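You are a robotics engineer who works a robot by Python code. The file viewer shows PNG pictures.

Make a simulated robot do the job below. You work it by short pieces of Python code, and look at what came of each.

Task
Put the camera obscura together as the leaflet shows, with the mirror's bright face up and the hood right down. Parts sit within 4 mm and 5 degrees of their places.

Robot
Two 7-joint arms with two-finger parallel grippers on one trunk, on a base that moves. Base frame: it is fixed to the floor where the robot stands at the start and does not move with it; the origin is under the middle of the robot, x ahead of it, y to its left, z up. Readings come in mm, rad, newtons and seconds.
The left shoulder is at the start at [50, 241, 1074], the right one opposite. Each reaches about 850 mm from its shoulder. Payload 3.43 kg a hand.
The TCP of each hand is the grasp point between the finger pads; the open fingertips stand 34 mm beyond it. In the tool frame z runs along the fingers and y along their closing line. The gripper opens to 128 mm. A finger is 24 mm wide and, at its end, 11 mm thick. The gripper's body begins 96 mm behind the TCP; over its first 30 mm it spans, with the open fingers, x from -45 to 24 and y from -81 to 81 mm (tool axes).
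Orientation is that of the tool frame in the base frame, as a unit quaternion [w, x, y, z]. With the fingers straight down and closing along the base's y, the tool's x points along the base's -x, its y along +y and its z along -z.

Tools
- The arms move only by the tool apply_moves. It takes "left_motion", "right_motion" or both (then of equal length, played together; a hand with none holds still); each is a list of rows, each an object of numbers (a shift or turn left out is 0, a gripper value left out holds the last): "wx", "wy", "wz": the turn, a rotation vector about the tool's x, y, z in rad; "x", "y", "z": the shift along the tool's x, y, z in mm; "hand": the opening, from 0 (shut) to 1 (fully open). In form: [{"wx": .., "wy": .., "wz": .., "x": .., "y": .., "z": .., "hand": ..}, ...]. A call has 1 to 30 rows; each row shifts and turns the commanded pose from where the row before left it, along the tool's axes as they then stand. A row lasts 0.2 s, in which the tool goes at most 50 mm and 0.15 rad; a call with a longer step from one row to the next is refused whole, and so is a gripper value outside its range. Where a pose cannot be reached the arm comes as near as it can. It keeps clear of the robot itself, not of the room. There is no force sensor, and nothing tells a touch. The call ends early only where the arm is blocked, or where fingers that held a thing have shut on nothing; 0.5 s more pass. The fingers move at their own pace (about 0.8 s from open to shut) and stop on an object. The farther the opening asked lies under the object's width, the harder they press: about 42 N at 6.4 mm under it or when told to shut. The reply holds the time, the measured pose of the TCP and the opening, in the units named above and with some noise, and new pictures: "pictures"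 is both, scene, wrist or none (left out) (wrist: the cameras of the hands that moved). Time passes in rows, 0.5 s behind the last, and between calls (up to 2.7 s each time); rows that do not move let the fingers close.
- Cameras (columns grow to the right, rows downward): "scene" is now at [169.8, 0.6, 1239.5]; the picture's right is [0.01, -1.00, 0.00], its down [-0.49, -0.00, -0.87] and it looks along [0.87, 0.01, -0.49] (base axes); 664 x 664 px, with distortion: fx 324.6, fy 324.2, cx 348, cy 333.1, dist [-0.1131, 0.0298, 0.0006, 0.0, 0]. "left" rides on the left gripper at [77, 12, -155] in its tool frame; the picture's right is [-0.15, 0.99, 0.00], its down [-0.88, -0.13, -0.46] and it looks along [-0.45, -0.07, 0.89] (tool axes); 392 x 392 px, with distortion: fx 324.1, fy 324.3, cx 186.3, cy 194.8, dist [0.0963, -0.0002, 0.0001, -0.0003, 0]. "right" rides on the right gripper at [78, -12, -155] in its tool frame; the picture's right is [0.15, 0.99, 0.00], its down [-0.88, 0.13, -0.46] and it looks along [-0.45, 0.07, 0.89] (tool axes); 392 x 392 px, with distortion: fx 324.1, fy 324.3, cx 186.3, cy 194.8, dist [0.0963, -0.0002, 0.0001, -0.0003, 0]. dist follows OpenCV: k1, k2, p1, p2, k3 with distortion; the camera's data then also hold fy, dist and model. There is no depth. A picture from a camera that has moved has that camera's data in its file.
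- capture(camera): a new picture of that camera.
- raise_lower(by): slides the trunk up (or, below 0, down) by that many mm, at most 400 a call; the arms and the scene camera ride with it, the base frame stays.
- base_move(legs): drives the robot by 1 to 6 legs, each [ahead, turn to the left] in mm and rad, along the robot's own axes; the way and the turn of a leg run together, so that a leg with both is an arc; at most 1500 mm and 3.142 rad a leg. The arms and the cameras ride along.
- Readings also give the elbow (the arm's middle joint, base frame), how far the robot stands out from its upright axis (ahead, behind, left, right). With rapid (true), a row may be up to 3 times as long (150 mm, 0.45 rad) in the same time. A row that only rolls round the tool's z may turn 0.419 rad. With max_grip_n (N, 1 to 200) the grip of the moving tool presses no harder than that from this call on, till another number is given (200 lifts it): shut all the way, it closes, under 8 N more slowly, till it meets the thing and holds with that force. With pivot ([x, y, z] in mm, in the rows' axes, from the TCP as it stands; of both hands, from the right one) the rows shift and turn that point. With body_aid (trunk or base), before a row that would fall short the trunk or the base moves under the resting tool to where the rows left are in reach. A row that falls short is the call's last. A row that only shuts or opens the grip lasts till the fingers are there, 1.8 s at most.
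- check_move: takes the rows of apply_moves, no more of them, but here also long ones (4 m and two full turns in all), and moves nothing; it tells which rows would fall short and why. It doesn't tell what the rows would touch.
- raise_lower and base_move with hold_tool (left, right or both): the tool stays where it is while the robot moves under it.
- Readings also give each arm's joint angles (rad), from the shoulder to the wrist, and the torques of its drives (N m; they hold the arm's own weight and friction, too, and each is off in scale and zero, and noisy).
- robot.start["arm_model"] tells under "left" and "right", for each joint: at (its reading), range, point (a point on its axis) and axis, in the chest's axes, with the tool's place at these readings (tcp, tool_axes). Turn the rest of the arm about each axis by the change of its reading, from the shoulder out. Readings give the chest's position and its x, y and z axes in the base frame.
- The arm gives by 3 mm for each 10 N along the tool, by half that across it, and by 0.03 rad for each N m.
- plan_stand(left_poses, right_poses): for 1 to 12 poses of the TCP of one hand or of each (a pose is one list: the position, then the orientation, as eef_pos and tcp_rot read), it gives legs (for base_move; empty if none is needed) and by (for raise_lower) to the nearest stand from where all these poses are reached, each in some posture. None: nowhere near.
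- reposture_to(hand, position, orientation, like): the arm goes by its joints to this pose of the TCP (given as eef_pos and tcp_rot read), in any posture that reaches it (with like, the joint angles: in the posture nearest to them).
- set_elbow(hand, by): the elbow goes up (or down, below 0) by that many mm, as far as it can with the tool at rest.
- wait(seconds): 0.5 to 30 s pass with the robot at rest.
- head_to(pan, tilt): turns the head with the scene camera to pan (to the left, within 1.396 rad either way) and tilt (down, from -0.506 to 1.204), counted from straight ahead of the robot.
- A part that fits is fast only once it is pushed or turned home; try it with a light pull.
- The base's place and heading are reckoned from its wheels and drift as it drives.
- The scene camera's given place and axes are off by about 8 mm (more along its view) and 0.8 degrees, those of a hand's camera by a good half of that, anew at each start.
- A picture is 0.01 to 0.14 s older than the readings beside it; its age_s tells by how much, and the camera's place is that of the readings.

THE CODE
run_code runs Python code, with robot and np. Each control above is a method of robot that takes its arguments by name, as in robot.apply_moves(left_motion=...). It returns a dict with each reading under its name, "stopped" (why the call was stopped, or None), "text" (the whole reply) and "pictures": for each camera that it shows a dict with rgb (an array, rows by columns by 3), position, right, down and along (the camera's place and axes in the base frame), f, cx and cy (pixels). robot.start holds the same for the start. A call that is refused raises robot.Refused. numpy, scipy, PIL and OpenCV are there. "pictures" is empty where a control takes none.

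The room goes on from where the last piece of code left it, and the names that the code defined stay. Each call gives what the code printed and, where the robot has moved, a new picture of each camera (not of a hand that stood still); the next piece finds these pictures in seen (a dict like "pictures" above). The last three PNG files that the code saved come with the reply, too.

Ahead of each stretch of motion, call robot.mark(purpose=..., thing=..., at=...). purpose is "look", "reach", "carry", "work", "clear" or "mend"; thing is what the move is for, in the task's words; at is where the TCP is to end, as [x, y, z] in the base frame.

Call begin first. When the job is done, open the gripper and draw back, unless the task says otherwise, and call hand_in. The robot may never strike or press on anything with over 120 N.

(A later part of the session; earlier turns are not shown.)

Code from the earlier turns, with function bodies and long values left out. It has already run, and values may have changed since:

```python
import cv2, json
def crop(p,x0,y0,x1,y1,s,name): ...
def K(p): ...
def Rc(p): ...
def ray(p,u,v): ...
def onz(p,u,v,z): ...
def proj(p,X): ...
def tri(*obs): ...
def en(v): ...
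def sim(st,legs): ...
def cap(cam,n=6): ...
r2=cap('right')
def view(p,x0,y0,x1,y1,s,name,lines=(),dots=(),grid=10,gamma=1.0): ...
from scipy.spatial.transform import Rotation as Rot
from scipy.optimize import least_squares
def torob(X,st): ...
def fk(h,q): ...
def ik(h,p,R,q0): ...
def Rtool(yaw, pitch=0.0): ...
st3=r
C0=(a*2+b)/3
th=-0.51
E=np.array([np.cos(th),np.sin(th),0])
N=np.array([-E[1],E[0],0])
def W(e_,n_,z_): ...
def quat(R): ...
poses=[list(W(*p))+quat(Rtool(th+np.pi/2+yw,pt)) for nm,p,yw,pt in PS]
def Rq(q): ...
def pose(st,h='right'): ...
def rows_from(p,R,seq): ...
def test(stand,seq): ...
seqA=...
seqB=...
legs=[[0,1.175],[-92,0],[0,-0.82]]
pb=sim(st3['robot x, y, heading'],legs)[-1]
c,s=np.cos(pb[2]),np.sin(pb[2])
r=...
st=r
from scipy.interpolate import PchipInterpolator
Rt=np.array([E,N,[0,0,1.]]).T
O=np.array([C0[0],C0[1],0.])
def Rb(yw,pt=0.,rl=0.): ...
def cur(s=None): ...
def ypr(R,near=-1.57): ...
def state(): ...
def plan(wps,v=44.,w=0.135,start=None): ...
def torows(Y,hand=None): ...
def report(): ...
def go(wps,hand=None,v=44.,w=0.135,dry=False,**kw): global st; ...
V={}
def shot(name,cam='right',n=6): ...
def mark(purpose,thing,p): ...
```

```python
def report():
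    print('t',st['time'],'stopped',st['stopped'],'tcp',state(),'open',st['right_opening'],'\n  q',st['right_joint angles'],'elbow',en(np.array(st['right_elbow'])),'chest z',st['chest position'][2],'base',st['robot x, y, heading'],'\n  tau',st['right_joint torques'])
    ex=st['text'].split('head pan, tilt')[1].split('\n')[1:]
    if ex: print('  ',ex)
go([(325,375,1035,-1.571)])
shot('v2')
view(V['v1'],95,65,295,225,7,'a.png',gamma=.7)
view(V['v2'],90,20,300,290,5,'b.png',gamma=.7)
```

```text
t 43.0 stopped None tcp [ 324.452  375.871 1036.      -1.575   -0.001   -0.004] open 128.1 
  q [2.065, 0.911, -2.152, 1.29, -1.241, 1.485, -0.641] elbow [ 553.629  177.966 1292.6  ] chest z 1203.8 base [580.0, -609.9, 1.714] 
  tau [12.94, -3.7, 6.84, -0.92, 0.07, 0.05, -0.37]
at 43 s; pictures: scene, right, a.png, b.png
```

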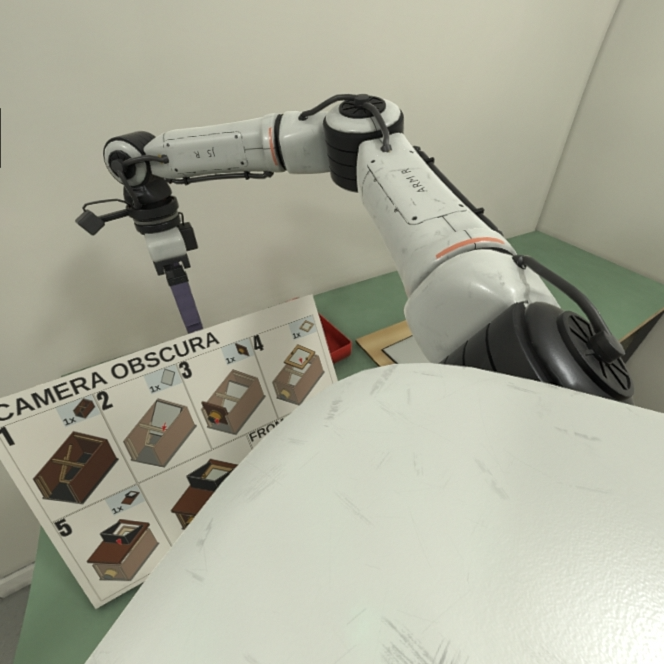

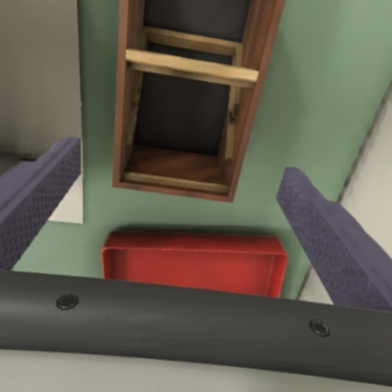

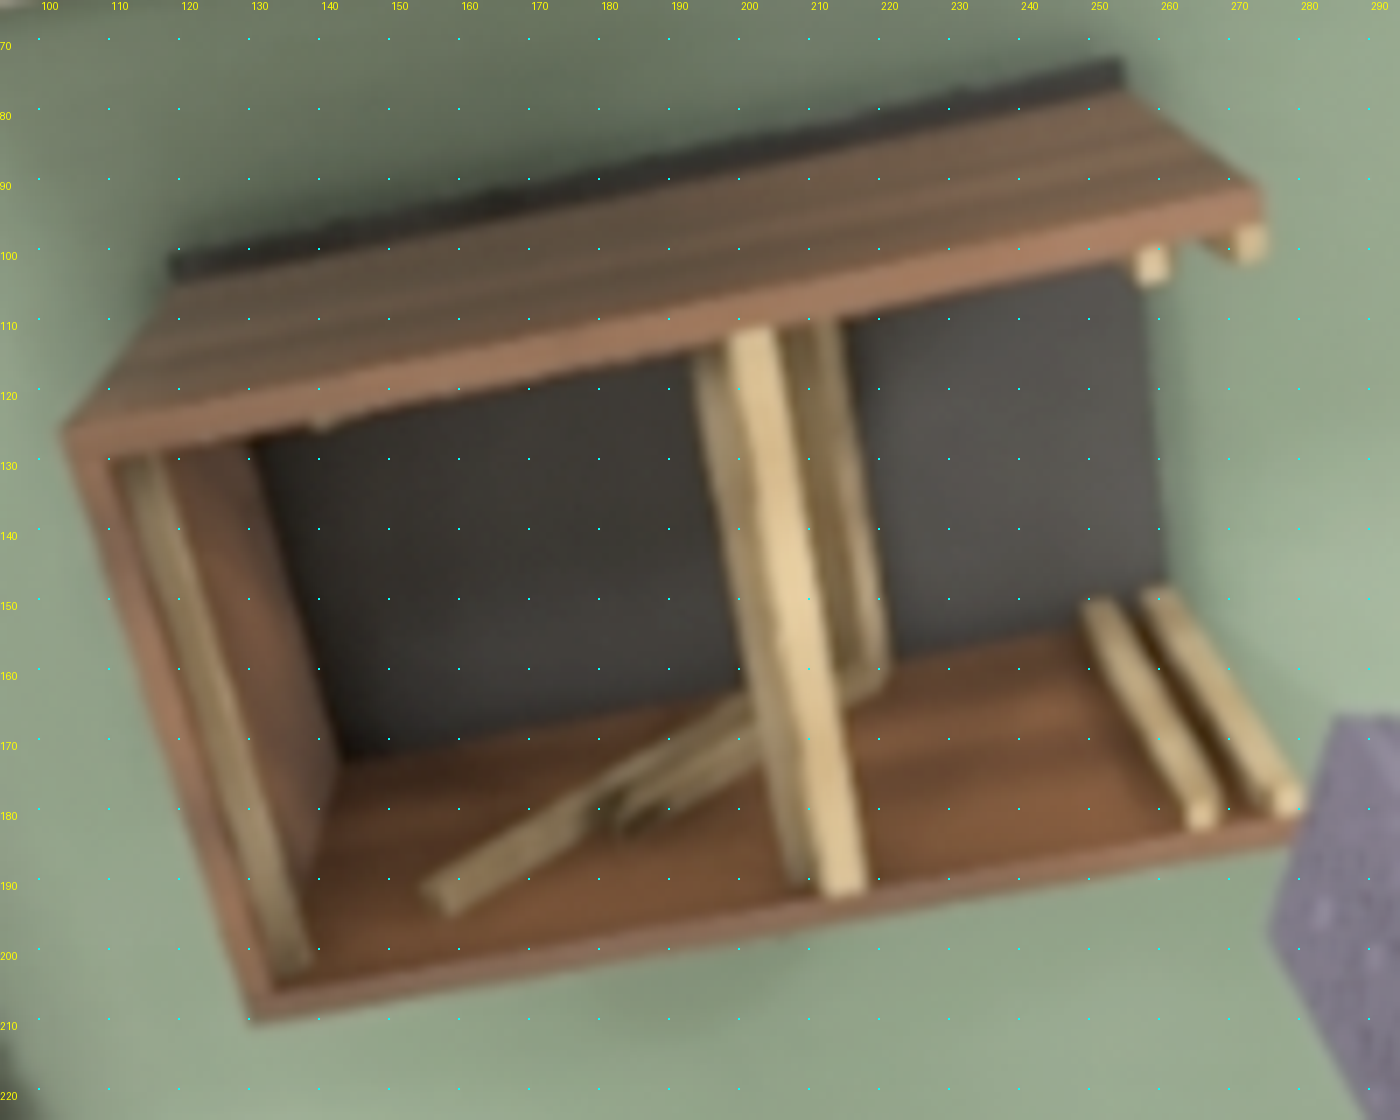

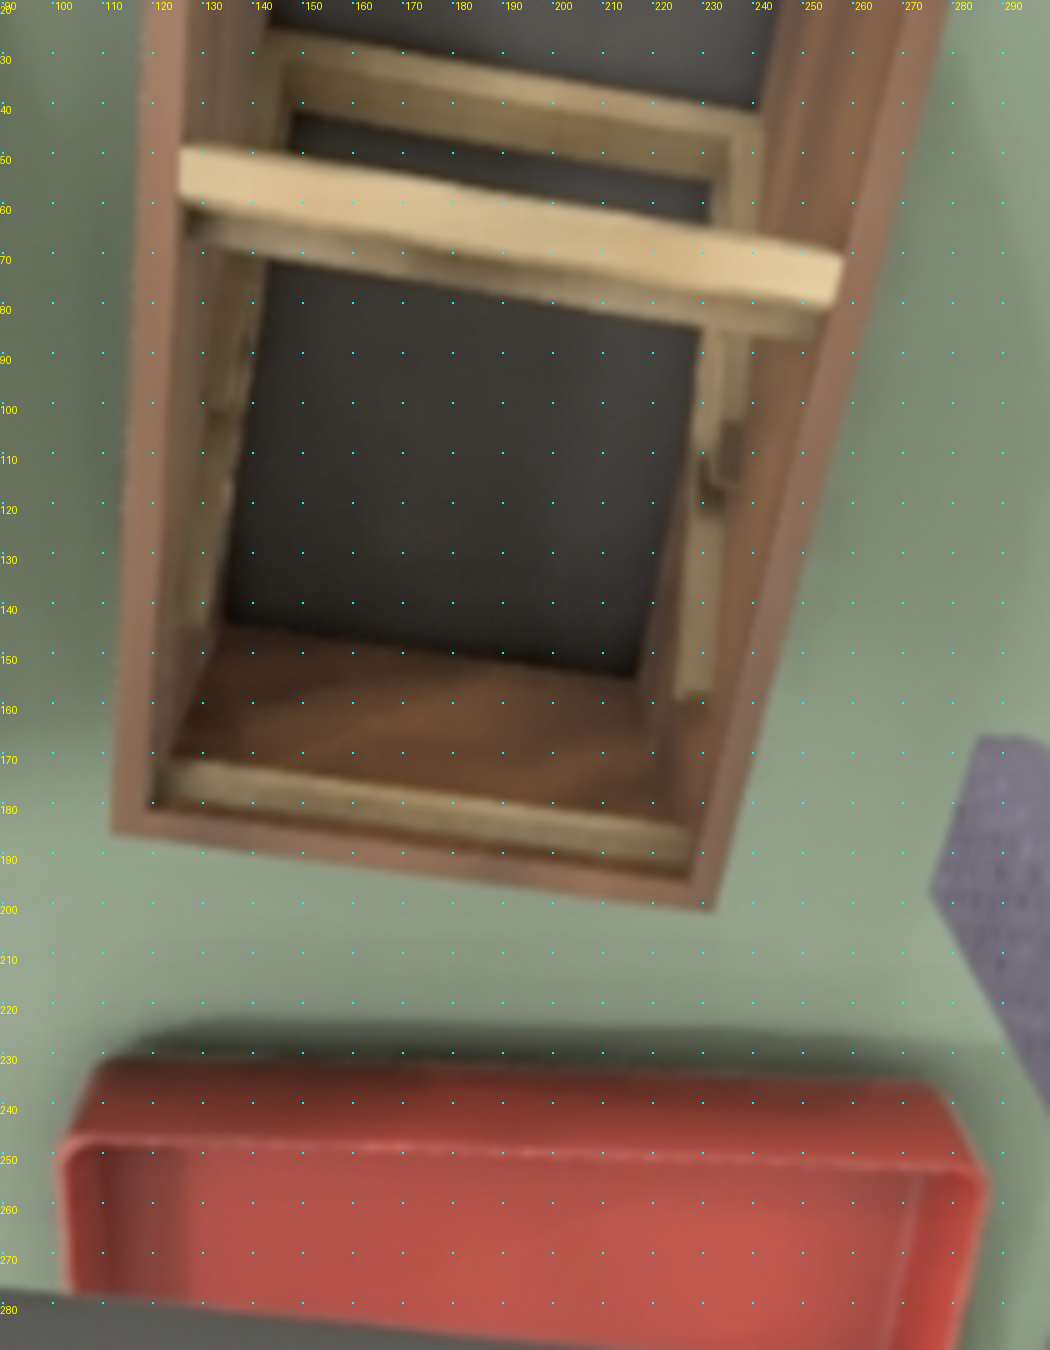

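```python
v1,v2=V['v1'],V['v2']
for nm,a,b in [('rear near out',(102.5,125.5),(111.3,186)),('rear far out',(130,211),(232.3,202)),('rear near in',(110,129.7),(118.3,181.3)),('rear far in',(133.3,206),(227.5,195.7)),
  ('bar near front',(205,110.5),(125.3,48.5)),('bar near rear',(198.5,111.7),(125,59.5)),('bar far front',(218.3,191.7),(258.3,70.3)),('bar far rear',(212,192.7),(255.7,81)),
  ('floor rear far',(143,173.5),(216.5,155.5)),('rail top wall',(159,195.5),(232,158)),('rail top in',(156.5,191.5),(225.5,157.5)),('upper rail wall',(184,184),(237,117)),('ledge rear far',(139,201.5),(227,185)),('ledge front far',(207,191),(251,87.5)),('stop far',(221.5,162),(242.3,43)),('foot leaflet',(21,79.5),(83.5,223))]:
    print(nm,*tri((v1,*a),(v2,*b)))
for k in ('v0','v1','v2'):
    p=V[k];tp,tR=p['tool'];print(tR.T@(p['position']-tp),(tR.T@Rc(p)).T.ravel())
```

```text
rear near out [380.213 317.301 931.168] [1.8, 1.8]
rear far out [381.775 427.604 929.014] [2.0, 2.0]
rear near in [373.693 323.205 932.47 ] [1.4, 1.4]
rear far in [376.021 421.871 928.67 ] [1.8, 1.8]
bar near front [267.938 323.614 933.541] [1.1, 1.1]
bar near rear [275.049 323.603 932.781] [1.0, 1.0]
bar far front [268.571 420.925 935.15 ] [1.7, 1.7]
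bar far rear [276.145 421.269 933.885] [1.8, 1.8]
floor rear far [374.709 419.978 829.613] [2.4, 2.4]
rail top wall [343.915 420.575 915.845] [1.4, 1.4]
rail top in [345.787 415.473 912.923] [1.9, 1.9]
upper rail wall [311.608 420.569 895.723] [1.1, 1.1]
ledge rear far [369.366 421.013 920.561] [2.0, 2.0]
ledge front far [281.729 419.949 929.4  ] [1.9, 1.9]
stop far [255.398 419.479 846.715] [2.2, 2.2]
foot leaflet [500.708 262.291 815.312] [2.4, 2.4]
[  75.839  -10.715 -155.2  ] [ 0.144  0.99  -0.    -0.881  0.128 -0.456 -0.451  0.066  0.89 ]
[  78.993  -11.014 -156.057] [ 0.146  0.989 -0.001 -0.879  0.13  -0.458 -0.453  0.068  0.889]
[  78.381  -11.964 -154.868] [ 0.148  0.989  0.002 -0.88   0.133 -0.456 -0.451  0.066  0.89 ]
at 43 s; pictures: none, as the robot has not moved
```

```python
p=robot.start['pictures']['right'];tp,tR=pose(robot.start)
CM_t=np.array([78.,-12,-155]);print(tR.T@(p['position']-tp));CM_R=tR.T@Rc(p);print(CM_R.T)
mark("reach","mirror",(755,225,850))
go([(580,360,1030,-2.0),(735,280,1015,-2.45)])
shot('v3');
```

```text
[  80.1    -10.288 -156.021]
[[ 0.146  0.989  0.002]
 [-0.88   0.131 -0.456]
 [-0.451  0.065  0.89 ]]
t 46.0 stopped None tcp [ 736.571  281.9   1014.9     -2.447   -0.007   -0.005] open 128.1 
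  q [2.026, 1.97, -1.646, 1.52, -1.772, 1.895, -0.524] elbow [ 765.133   -4.732 1155.7  ] chest z 1203.1 base [580.0, -609.9, 1.714] 
  tau [0.89, -8.01, 7.02, 1.5, 0.11, 0.21, -0.31]
at 46 s; pictures: scene, right
```

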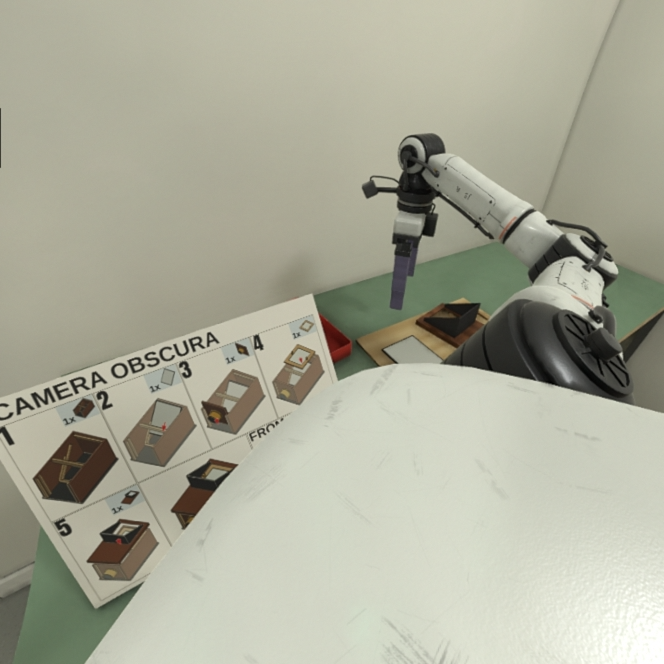

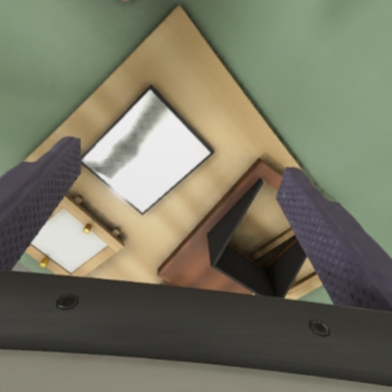

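```python
from scipy.ndimage import map_coordinates, gaussian_filter1d
def samp(img,P):
    return np.stack([map_coordinates(img[...,c].astype(float),[P[...,1],P[...,0]],order=3,mode='nearest') for c in range(3)],-1)
def edgepts(p,pts,tan,rng=3.,half=3,thr=2.5):
    pts=np.array(pts,float);tan=np.array(tan,float);tan=tan/np.linalg.norm(tan,axis=-1,keepdims=True)
    tan=np.broadcast_to(tan,pts.shape);nr=np.c_[-tan[:,1],tan[:,0]]
    s=np.arange(-rng-1,rng+1.01,.1);a=np.arange(-half,half+.1)
    P=pts[:,None,None]+s[None,:,None,None]*nr[:,None,None]+a[None,None,:,None]*tan[:,None,None]
    pr=samp(p['rgb'],P).mean(2);g=np.linalg.norm(gaussian_filter1d(pr,4,axis=1,order=1,mode='nearest'),axis=2)*10
    out=[]
    for i in range(len(pts)):
        gi=g[i];k=[j for j in range(10,len(s)-10) if gi[j]>=gi[j-1] and gi[j]>gi[j+1] and gi[j]>thr]
        if not k: continue
        j=max(k,key=lambda j:gi[j]*np.exp(-.5*(s[j]/rng)**2));out.append(pts[i]+s[j]*nr[i])
    return np.array(out).reshape(-1,2)
def und(p,uv): return cv2.undistortPointsIter(np.array(uv,float).reshape(-1,1,2),K(p),np.array(p['dist'],float),None,None,(3,50,1e-10)).reshape(-1,2)
def dis(p,xy): return cv2.projectPoints(np.c_[xy,np.ones(len(xy))].reshape(-1,1,3),np.zeros(3),np.zeros(3),K(p),np.array(p['dist'],float))[0].reshape(-1,2)
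def quad(p,cs,rng=2.5):
    cs=np.array(cs,float);L=[]
    for i in range(len(cs)):
        a,b=cs[i],cs[(i+1)%len(cs)];q=und(p,edgepts(p,a+np.linspace(.15,.85,10)[:,None]*(b-a),b-a,rng))
        m=q.mean(0);n=np.linalg.svd(q-m)[2][1];L.append(np.r_[n,-n@m])
    X=np.array([np.cross(L[i-1],L[i]) for i in range(len(cs))]);return dis(p,X[:,:2]/X[:,2:])
v3=V['v3']
qa=quad(v3,[(150,88),(211,152.5),(142,212),(83,159.5)]);qb=quad(r2,[(120.5,268),(79.5,266.5),(76.3,225.7),(120.3,228.3)],1.5);print(qa,qb)
for z in (825,835,845,855):
    for p,q in ((v3,qa),(r2,qb)):
        X=[onz(p,*a,z) for a in q];print(z,np.array([np.linalg.norm(X[i]-X[i-1]) for i in range(4)]))
print(np.array([onz(v3,*a,840) for a in qa]))
s5=shot('s5','scene')
view(v3,20,70,240,285,6,'a.png',gamma=.8)
view(s5,345,270,505,375,8,'b.png',gamma=.8)
```

```text
[[149.593  88.517]
 [210.625 152.373]
 [141.676 212.645]
 [ 80.165 159.941]] [[120.664 268.685]
 [ 79.521 266.709]
 [ 76.342 225.861]
 [120.225 228.362]]
825 [112.403  93.821 113.06   93.998]
825 [110.227  92.598 110.12   92.394]
835 [109.161  91.114 109.799  91.286]
835 [108.37   91.038 108.265  90.837]
845 [105.919  88.408 106.538  88.575]
845 [106.513  89.479 106.411  89.281]
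855 [102.676  85.702 103.277  85.864]
855 [104.657  87.919 104.556  87.725]
[[693.987 272.029 840.   ]
 [783.704 274.85  840.   ]
 [786.782 166.725 840.   ]
 [696.878 164.528 840.   ]]
at 46 s; pictures: a.png, b.png
```

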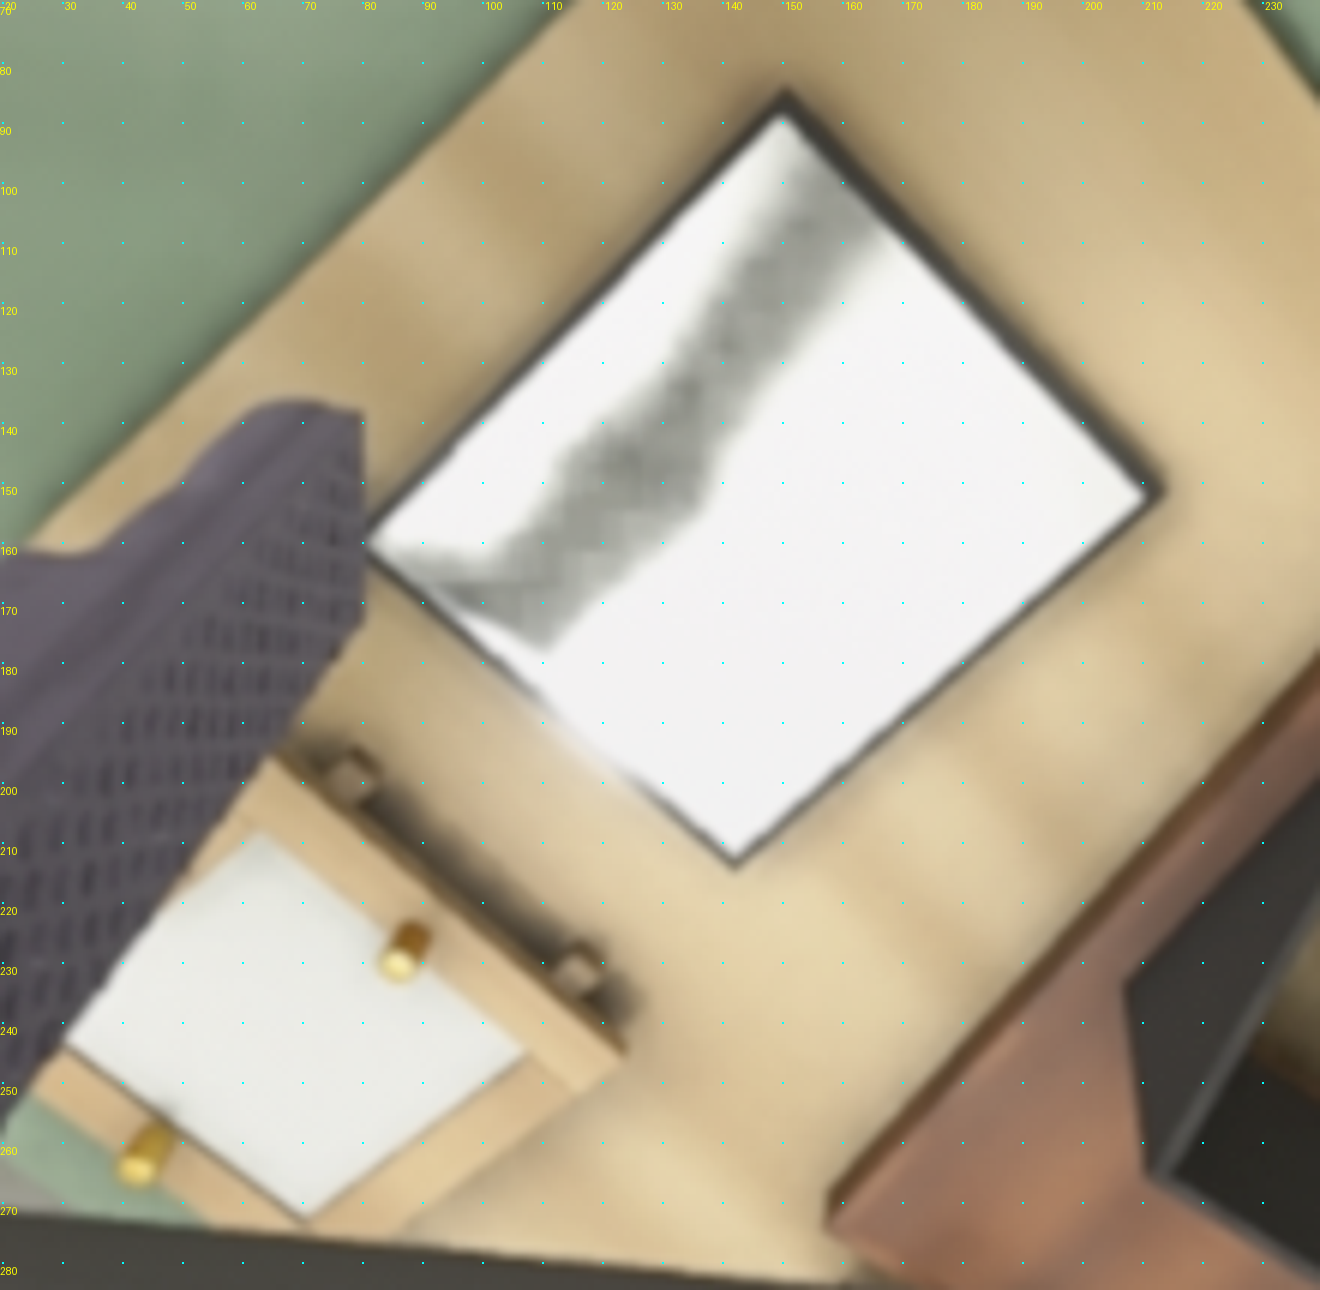

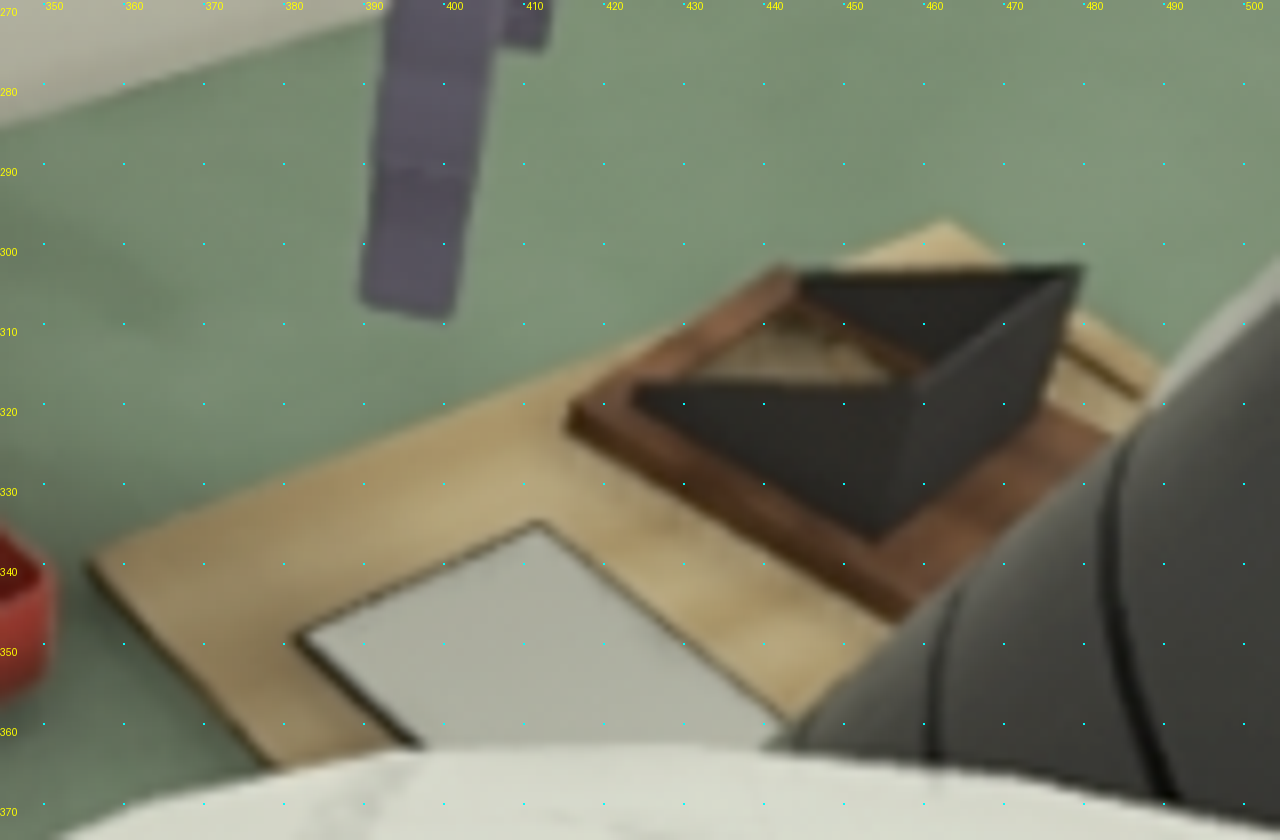

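```python
go([(742,162,945,-np.pi+0.028,-0.26)])
v4=shot('v4')
view(v4,90,0,290,290,4.5,'a.png',gamma=.8)
```

```text
t 48.0 stopped None tcp [740.651 161.122 945.     -3.115  -0.252  -0.002] open 128.1 
  q [1.393, 2.557, -1.665, 2.101, -1.585, 1.08, 0.171] elbow [ 774.151 -190.465 1243.7  ] chest z 1202.5 base [580.0, -609.9, 1.714] 
  tau [-5.77, 3.95, 7.61, 0.44, 0.16, -0.02, -0.34]
at 48 s; pictures: scene, right, a.png
```

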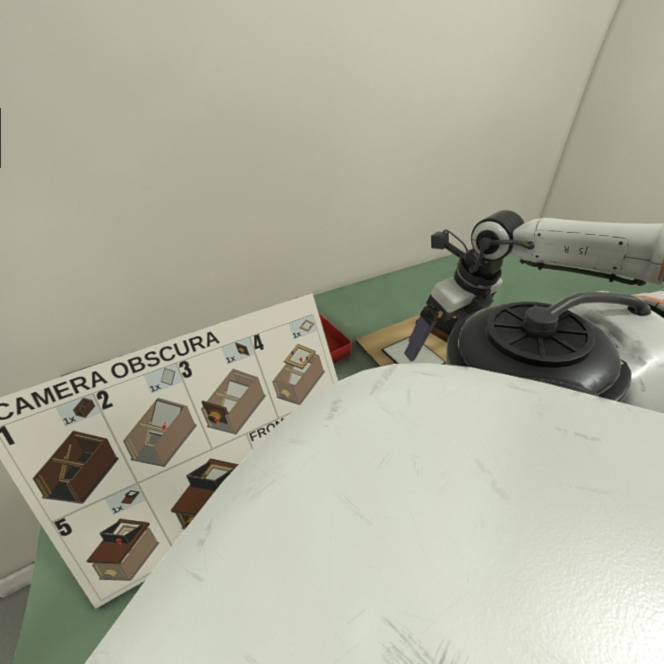

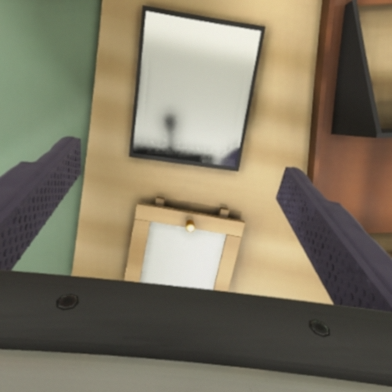

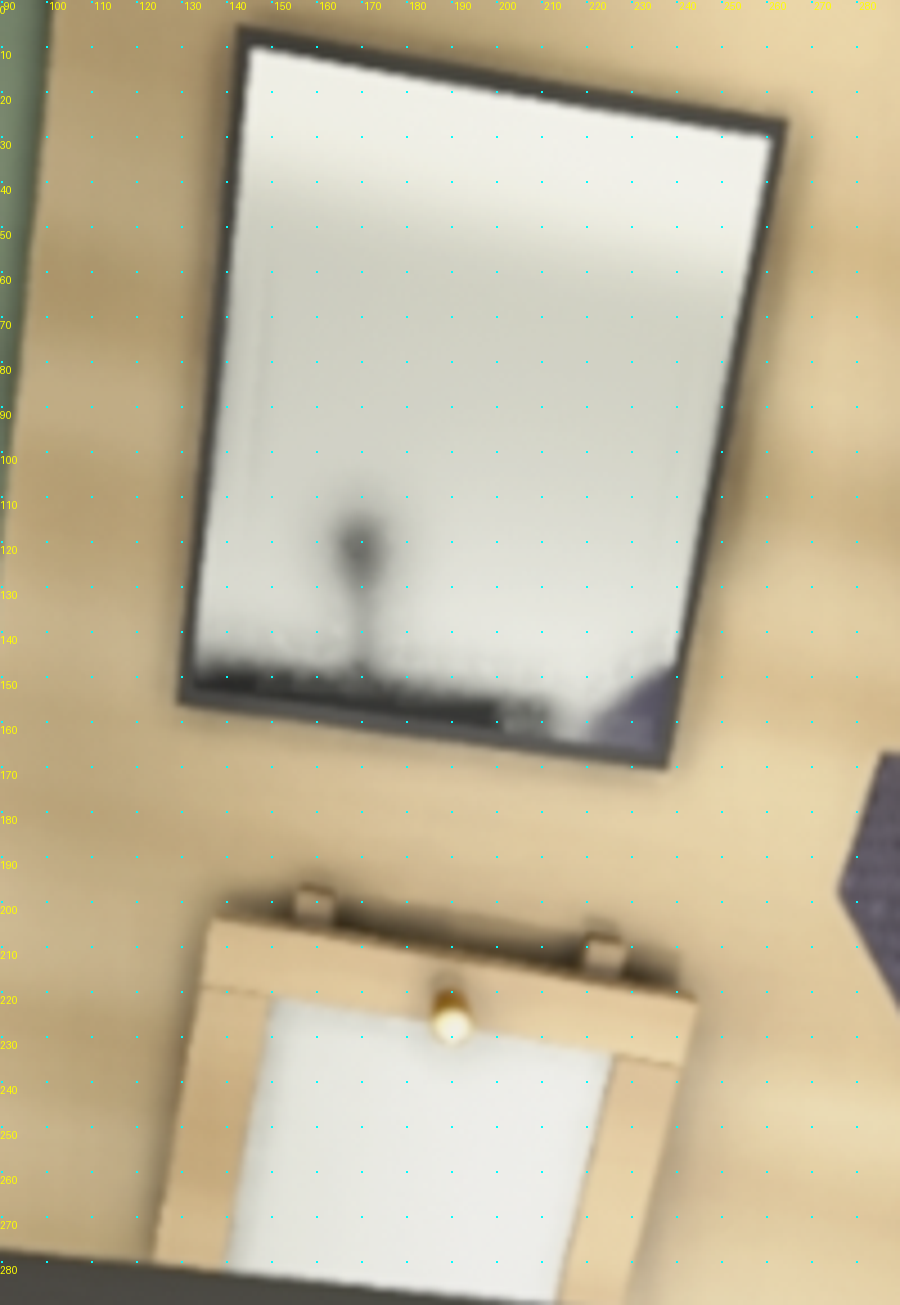

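```python
PAR={}
def par(**k):
    for n,(v,s) in k.items(): PAR[n]=[v,v,s]   # value, prior, sigma
def vals(): return {n:a[0] for n,a in PAR.items()}
par(cx=(0,3.5),cy=(0,3.5),cz=(0,3.5),ca=(0,.009),cb=(0,.009),cc=(0,.009))
CM_R=Rot.from_matrix([(V[k]['tool'][1].T@Rc(V[k])) for k in ('v0','v1','v2','v3','v4')]+[CM_R]).mean().as_matrix()
def addview(k,loose=False):
    p=V[k];R1=Rc(p)@CM_R.T;t1=p['position']-R1@CM_t;t2,R2=p['tool']
    p['T']=((t1+t2)/2,Rot.from_matrix([R1,R2]).mean().as_matrix());print(k,'cam-vs-tcp',t1-t2,Rot.from_matrix(R1@R2.T).as_rotvec())
    sg=[30,30,.7,.002,.002,.08] if loose else [.5,.5,.5,.0013,.0013,.0013]
    par(**{f'{k}_{i}':(0,sg[i]) for i in range(6)})
def toolof(k,a):
    t,R=V[k]['T'];d=np.array([a[f'{k}_{i}'] for i in range(6)]);return t+d[:3],Rot.from_rotvec(d[3:]).as_matrix()@R
def camof(k,a):
    t,R=toolof(k,a);return t+R@(CM_t+[a['cx'],a['cy'],a['cz']]),R@CM_R@Rot.from_rotvec([a['ca'],a['cb'],a['cc']]).as_matrix()
def cv_(k):
    t,R=camof(k,vals());p=dict(V[k]);p.update(position=t,right=R[:,0],down=R[:,1],along=R[:,2]);return p
for k in ('v1','v2','v3','v4'): addview(k)
def tobench(p,s):
    p=dict(p);p['position']=Rt.T@(p['position']-O)
    for k in ('right','down','along'): p[k]=Rt.T@p[k]
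    p['tool']=cur(s);return p
V['r2']=tobench(r2,{'right_eef_pos':[901.8,-626.5,1264.3],'right_tcp_rot':[0,-.481,.877,-.001]});addview('r2',True)
qc=quad(v4,[(145,10),(261,30),(235.5,166.5),(131,152)],1.5);print(qc)
for a_,b_ in zip(qa,qc): print(tri((v3,*a_),(v4,*b_)))
print('knob',tri((v3,86,230.3),(v4,190,227.3)),'frame',tri((v3,124,246),(v4,244.5,222)),'glass',tri((v3,107.5,244.5),(v4,226,233)))
view(v4,0,120,130,290,8,'a.png',gamma=.6);view(v4,262,150,392,320,8,'b.png',gamma=.6)
t,R=toolof('v4',vals())
print(proj(cv_('v4'),[t+R@[x,y,34] for y in (-64,64) for x in (12,-12)]))
```

```text
v1 cam-vs-tcp [-1.377 -0.123  1.277] [ 0.003  0.001 -0.   ]
v2 cam-vs-tcp [-0.448  0.052 -0.164] [-0.001  0.     0.002]
v3 cam-vs-tcp [ 0.664 -1.059  1.375] [-0.    -0.001  0.001]
v4 cam-vs-tcp [-1.644 -1.831 -1.4  ] [0.002 0.    0.   ]
r2 cam-vs-tcp [ 0.485 -0.444 -0.591] [ 0.001  0.004 -0.   ]
[[145.354  10.096]
 [260.98   30.242]
 [235.696 166.649]
 [132.03  152.308]]
(array([693.213, 271.14 , 836.992]), [1.0, 1.0])
(array([783.394, 273.823, 835.855]), [1.6, 1.6])
(array([784.478, 167.833, 842.765]), [1.4, 1.4])
(array([696.319, 165.14 , 841.682]), [0.5, 0.5])
knob (array([753.17 , 115.186, 861.938]), [1.1, 1.1]) frame (array([800.002, 123.485, 850.586]), [1.6, 1.6]) glass (array([785.435, 111.749, 852.096]), [1.1, 1.1])
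[[ 83.47  135.921]
 [ 83.542 172.867]
 [292.255 165.497]
 [281.259 199.351]]
at 48 s; pictures: a.png, b.png
```

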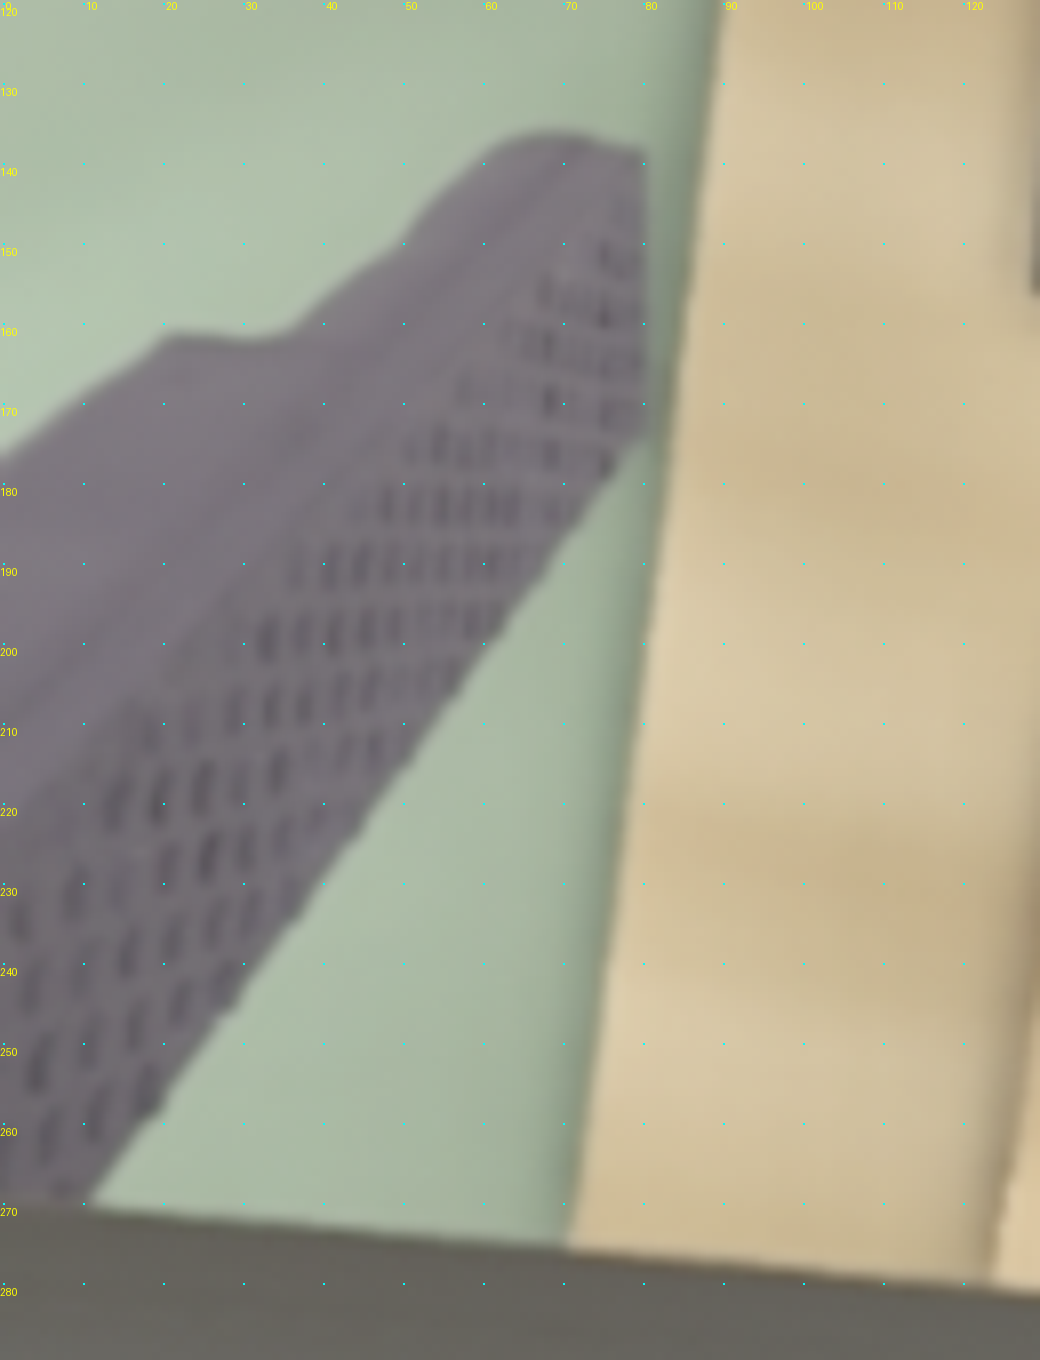

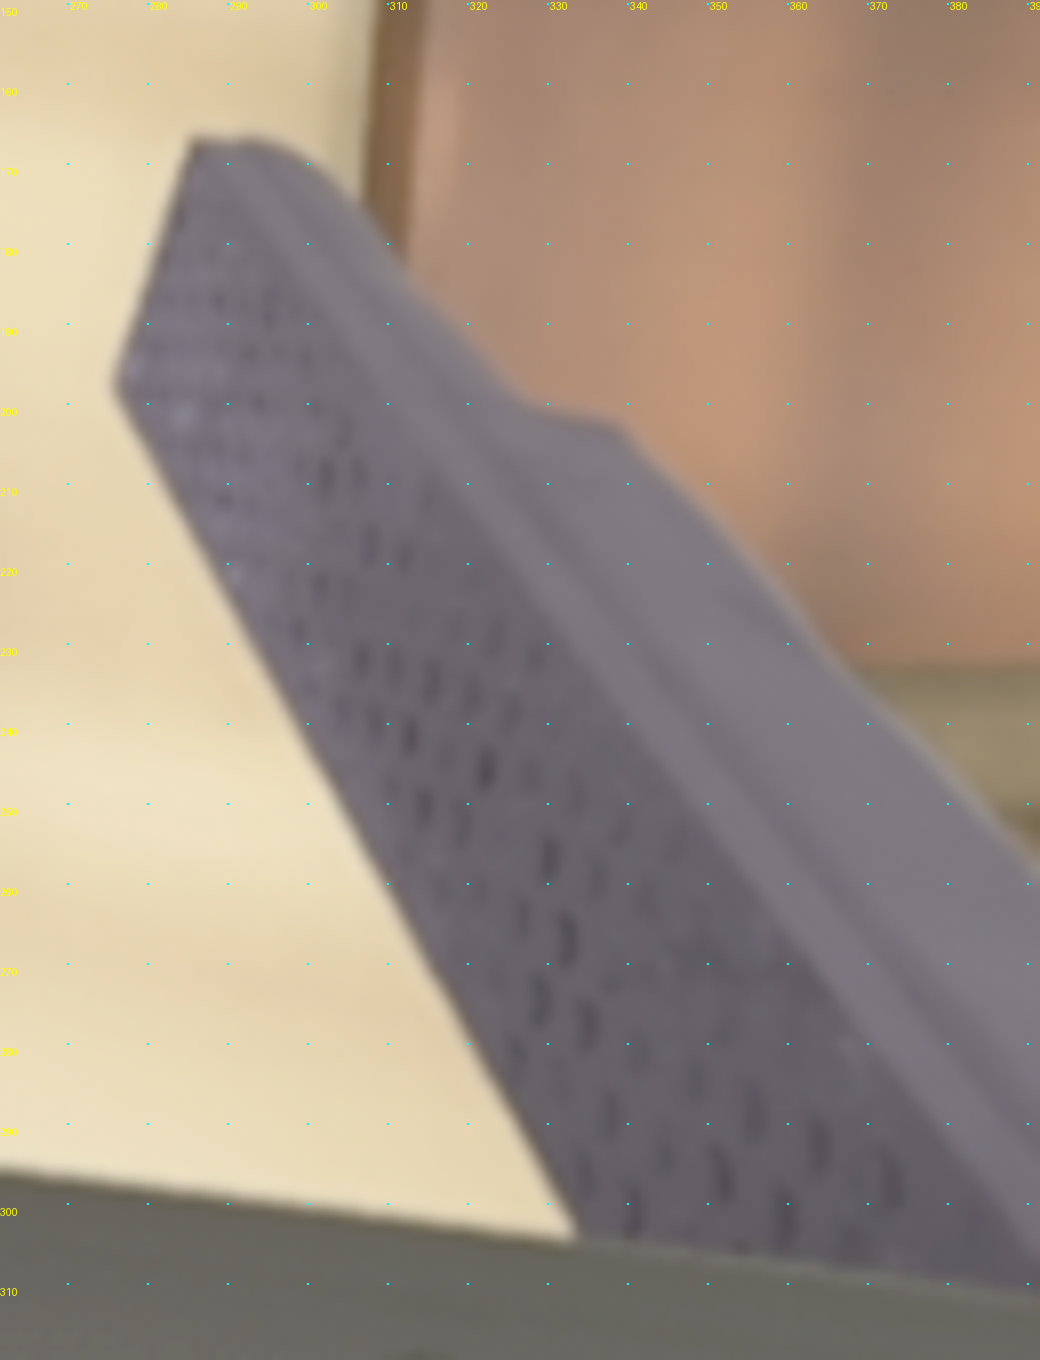

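```python
def frame(x,y,z,yaw): 
    R=Rot.from_euler('z',yaw).as_matrix();t=np.array([x,y,z]);return lambda *P: np.array(P,float)@R.T+t
par(bx=(381,30),by=(372.5,30),bz=(932,30),byaw=(-.01,.2),bL=(190,20),bW=(110,10),bt=(6,1),bf=(-113,10),br=(-105.5,10),bH=(103,15),
    p1=(6,2),p2=(15,3),p3=(21,3),pw=(6,2),
    mx=(740,30),my=(219,30),mz=(839,30),myaw=(.03,.2),mw=(90,10),ml=(108,10),mW=(94,10),mL=(112,10),
    sx=(755,30),sy=(75,30),sz=(851,30),syaw=(.05,.2),sW=(95,10),sL=(95,10),sw=(68,10),sl=(72,10),kz=(12,5),ky=(41,5),
    tx=(645,30),ty=(330,30),tz=(827,30),tyaw=(0,.2),fy=(64,.5),fx=(11.5,1),fz=(34,.7))
def model(a):
    S={}
    B=frame(a['bx'],a['by'],a['bz'],a['byaw']);L,w,t=a['bL'],a['bW']/2,a['bt'];i=w-t
    S['b_no']=B((-L,-w,0),(0,-w,0));S['b_fo']=B((-L,w,0),(0,w,0));S['b_ro']=B((0,-w,0),(0,w,0))
    S['b_ni']=B((-L,-i,0),(-t,-i,0));S['b_fi']=B((-L,i,0),(-t,i,0));S['b_ri']=B((-t,-i,0),(-t,i,0))
    S['b_cf']=B((a['bf'],-i,0),(a['bf'],i,0));S['b_cr']=B((a['br'],-i,0),(a['br'],i,0))
    S['b_flf']=B((-L,i,-a['bH']),(-t,i,-a['bH']));S['b_flr']=B((-t,-i,-a['bH']),(-t,i,-a['bH']))
    for s_,n_ in ((-1,'n'),(1,'f')):
        S['post1'+n_]=B((-L+a['p1']/2,s_*(i-a['pw']/2),0));S['post2'+n_]=B((-L+(a['p2']+a['p3'])/2,s_*(i-a['pw']/2),0));S['b_c'+n_]=B((-L,s_*w,0))
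    def rect(n,F,w,l,z=0):
        c=F((-w/2,l/2,z),(w/2,l/2,z),(w/2,-l/2,z),(-w/2,-l/2,z))
        for j,m in enumerate('NESW'): S[n+m]=c[[j,(j+1)%4]]
    M=frame(a['mx'],a['my'],a['mz'],a['myaw']);rect('mi',M,a['mw'],a['ml']);rect('mo',M,a['mW'],a['mL'])
    F=frame(a['sx'],a['sy'],a['sz'],a['syaw']);rect('so',F,a['sW'],a['sL']);rect('si',F,a['sw'],a['sl'])
    S['kN']=F((0,a['ky'],a['kz']));S['kS']=F((0,-a['ky'],a['kz']))
    T=frame(a['tx'],a['ty'],a['tz'],a['tyaw']);S['tW']=T((0,0,0),(0,-320,0));S['tN']=T((0,0,0),(370,0,0))
    for f in EXTRA: f(a,S)
    return S
EXTRA=[]
LOBS=[];POBS=[]
def measure(rng):
    global MEAS
    S=model(vals());MEAS=[]
    for k,n,t0,t1 in LOBS:
        p=cv_(k);A,B=S[n];ends=proj(p,[A+(B-A)*t0,A+(B-A)*t1]);m=int(np.clip(np.linalg.norm(ends[1]-ends[0])/8,2,8))
        t=np.linspace(t0,t1,m)[:,None];q=proj(p,A+(B-A)*t);q2=proj(p,A+(B-A)*(t+.01))
        e_=edgepts(p,q,q2-q,rng)
        if len(e_): MEAS.append((k,n,np.c_[und(p,e_),np.ones(len(e_))]))
FING=und(v4,[(80.3,138.3),(80.3,173.8),(285.3,166.3),(275.3,197.5)])
def solve(free=None,show=False):
    names=free or list(PAR);base=vals();PO=[(k,n,und(V[k],[(u,v)])[0]) for k,n,u,v in POBS]
    pri=np.array([PAR[n][1] for n in names]);sg=np.array([PAR[n][2] for n in names])
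    def res(x,parts=False):
        a=dict(base);a.update(zip(names,pri+x*sg));S=model(a);C={k:camof(k,a) for k in {m[0] for m in MEAS+PO}};out=[]
        for k,n,q in MEAS:
            t,R=C[k];c=(S[n]-t)@R;l=np.cross(c[0],c[1]);out.append((k,n,q@l/np.hypot(l[0],l[1])*324))
        for k,n,q in PO:
            t,R=C[k];c=(S[n][0]-t)@R;out.append((k,n,(c[:2]/c[2]-q)*324))
        c=(np.array([[x_*a['fx'],y_*a['fy'],a['fz']] for y_ in (-1,1) for x_ in (1,-1)])-CM_t-[a['cx'],a['cy'],a['cz']])@(CM_R@Rot.from_rotvec([a['ca'],a['cb'],a['cc']]).as_matrix())
        out.append(('tool','fingers',((c[:,:2]/c[:,2:]-FING)*324).ravel()))
        if parts: return out
        return np.r_[np.concatenate([o[2] for o in out])/.5,x]
    s=least_squares(res,(np.array([base[n] for n in names])-pri)/sg,loss='soft_l1',f_scale=2.,max_nfev=15)
    global SIG
    SIG=dict(zip(names,np.sqrt(np.diag(np.linalg.inv(s.jac.T@s.jac)))*sg))
    for n,x in zip(names,pri+s.x*sg): PAR[n][0]=x
    if show:
        o=res(s.x,True);print('rms',np.sqrt(np.mean(np.concatenate([x[2] for x in o])**2)),[(k,n,np.round(r_,1).tolist()) for k,n,r_ in o if np.sqrt(np.mean(r_**2))>.6])
def show(pref): print({n:(round(float(PAR[n][0]),3),round(float(SIG.get(n,0)),3)) for n in PAR if n.startswith(pref)})
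LOBS+=[('v1','b_fo',.1,.95),('v1','b_ro',.1,.9),('v1','b_ni',.15,.32),('v1','b_ni',.55,.78),('v1','b_cf',.1,.9),('v1','b_cr',.1,.9),('v1','b_no',.1,.9),('v1','b_flf',.6,.9),('v1','b_flf',.15,.3),
       ('v2','b_fo',.3,.95),('v2','b_no',.3,.95),('v2','b_ro',.1,.9),('v2','b_ri',.1,.9),('v2','b_cf',.1,.9),('v2','b_cr',.1,.9),('v2','b_ni',.55,.9),('v2','b_flr',.1,.9),('v2','b_fi',.55,.9)]
POBS+=[('v1','post1n',273.3,99.3),('v1','post2n',259,102.3),('v1','post1f',278.7,178.8),('v1','post2f',266,180.8),('v1','b_cn',275,91)]
LOBS+=[('v3','miN',.15,.85),('v3','miE',.15,.85),('v3','miW',.15,.85),('v3','miS',.08,.2)]+[('v4','mi'+c,.2,.8) for c in 'NEW']+[('v4','mo'+c,.1,.9) for c in 'NESW']
LOBS+=[('v4','soN',.35,.7),('v4','soE',.1,.65),('v4','soW',.3,.9),('v4','siE',.1,.7),('v4','siW',.3,.9),('v3','soE',.1,.55),('v3','soS',.55,.85),('v3','siE',.1,.9),('v3','siS',.1,.9),('v3','siN',.1,.4),('v4','siN',.1,.35),('v3','siW',.2,.9)]
POBS+=[('v3','kN',86,230.3),('v4','kN',190,227.3),('v3','kS',42.3,264.3)]
print(onz(v3,180,5,827),onz(v3,285,145,827),onz(v3,40,144,827),onz(v4,101,10,827),onz(v4,71,270,827))
for rng in (4,2.5,2):
    measure(rng);solve(show=True)
show(('c','b','m','s','k','p','f'))
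```

```text
[663.106 340.055 827.   ] [835.959 338.401 827.   ] [657.844 140.445 827.   ] [657.747 266.944 827.   ] [653.801  46.051 827.   ]
Traceback (most recent call last):
  File "code24", line 66, in <module>
    measure(rng);solve(show=True)
    ~~~~~~~^^^^^
  File "code24", line 33, in measure
    p=cv_(k);A,B=S[n];ends=proj(p,[A+(B-A)*t0,A+(B-A)*t1]);m=int(np.clip(np.linalg.norm(ends[1]-ends[0])/8,2,8))
             ^^^
ValueError: not enough values to unpack (expected 2, got 1)
at 48 s; pictures: none, as the robot has not moved
```

```python
def fix1(a,S):
    B=frame(a['bx'],a['by'],a['bz'],a['byaw']);i=a['bW']/2-a['bt'];S['b_cf']=B((a['bf'],-i,0),(a['bf'],i,0))
EXTRA.append(fix1)
for rng in (4,2.5,2):
    measure(rng);solve(show=True)
show(('c','b','m','s','k','p','f'))
def ov(k,box,s,name,pref,gamma=.8,**kw):
    S=model(vals());view(cv_(k),*box,s,name,lines=[S[n] for n in S if n.startswith(pref) and len(S[n])>1]+list(kw.get('lines',[])),dots=[S[n] for n in S if n.startswith(pref) and len(S[n])==1]+list(kw.get('dots',[])),gamma=gamma,grid=kw.get('grid',10))
ov('v1',(95,65,295,225),6,'a.png',('b_','post'));ov('v3',(20,0,300,285),4,'b.png',('m','s','k'));ov('v4',(60,0,290,290),4,'c.png',('m','s','k'))
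```

```text
rms 0.9187658317688026 [('v1', 'b_flf', [-3.7, 0.1, 0.4, -0.1]), ('v3', 'miS', [0.6, 0.6]), ('v4', 'miE', [0.8, 0.9, 1.0, 0.9, 0.9, 1.1, 1.1, 1.0]), ('v4', 'moN', [0.7, 0.9, 1.1, 1.0, 1.1, -3.3, -3.1, -3.1]), ('v4', 'moE', [-1.3, -1.1, -1.1, -1.3, -0.9, -0.9, 2.0, -0.9]), ('v4', 'moW', [0.4, 0.1, 0.5, 0.7, 0.9, 0.7, 0.8, 0.7]), ('v4', 'soE', [0.6, 1.2, 1.5, -4.2, -2.0, -2.6, -4.5]), ('v4', 'soW', [-0.7, -0.7, -0.1, 0.2, 0.5, 0.8, 1.4]), ('v4', 'siE', [0.6, 1.1, -0.2, 0.3]), ('v4', 'siW', [-0.6, -0.9, -0.6, -0.3, 0.7]), ('v3', 'soE', [-0.1, 0.5, 1.3]), ('v3', 'soS', [4.1, -2.0]), ('v3', 'siE', [0.1, 0.6, 1.2, -0.3, -3.6]), ('v3', 'siS', [3.1, 0.1, -1.3, -1.0]), ('v3', 'siW', [3.4, 1.1, -1.0, -4.1]), ('v3', 'kN', [-0.7, -2.2]), ('v4', 'kN', [-1.5, 0.2]), ('v3', 'kS', [0.2, 1.1])]
rms 0.5427984165060386 [('v3', 'miS', [1.2, 1.3]), ('v4', 'moE', [-0.0, -0.0, 0.2, 0.2, 0.2, 0.3, 0.1, -2.8]), ('v4', 'soE', [-0.1, 0.2, 0.3, 0.5, 0.6, -4.5, -2.8]), ('v4', 'siE', [-0.1, 0.0, 0.3, 0.4, 0.7, -1.3]), ('v3', 'siS', [2.6, -1.2, 0.6, -0.7, -0.5]), ('v3', 'siW', [0.5, 2.1, -0.3, -2.0, -0.7]), ('v3', 'kN', [-0.4, -2.3]), ('v4', 'kN', [-1.6, 0.5]), ('v3', 'kS', [-1.1, 0.2])]
rms 0.35456362006141356 [('v3', 'miS', [1.3, 1.3]), ('v3', 'siS', [1.1, -1.1, 0.3, -1.1, -1.1]), ('v3', 'siW', [1.0, -0.2, -1.8, -0.8]), ('v3', 'kN', [-0.3, -1.8]), ('v4', 'kN', [-1.4, 0.5]), ('v3', 'kS', [-1.5, 0.1])]
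{'cx': (3.261, 0.922), 'cy': (0.948, 0.818), 'cz': (-1.807, 1.385), 'ca': (-0.009, 0.003), 'cb': (0.007, 0.003), 'cc': (0.008, 0.002), 'bx': (379.272, 0.869), 'by': (374.638, 0.58), 'bz': (931.576, 2.032), 'byaw': (-0.012, 0.003), 'bL': (188.554, 1.233), 'bW': (110.626, 0.725), 'bt': (5.886, 0.115), 'bf': (-113.605, 0.744), 'br': (-106.012, 0.697), 'bH': (101.572, 1.331), 'p1': (4.82, 1.115), 'p2': (14.302, 2.228), 'p3': (20.302, 2.228), 'pw': (4.932, 0.641), 'mx': (743.822, 0.593), 'my': (219.196, 0.605), 'mz': (832.047, 1.96), 'myaw': (0.022, 0.004), 'mw': (92.151, 0.573), 'ml': (112.61, 0.725), 'mW': (91.936, 0.614), 'mL': (113.114, 0.728), 'sx': (755.7, 0.749), 'sy': (70.465, 1.583), 'sz': (845.18, 2.707), 'syaw': (-0.032, 0.005), 'sW': (95.533, 0.97), 'sL': (104.541, 1.353), 'sw': (67.081, 0.68), 'sl': (78.318, 0.959), 'kz': (3.212, 0.846), 'ky': (39.612, 0.635), 'fy': (63.823, 0.421), 'fx': (11.523, 0.197), 'fz': (34.117, 0.69)}
at 48 s; pictures: a.png, b.png, c.png
```

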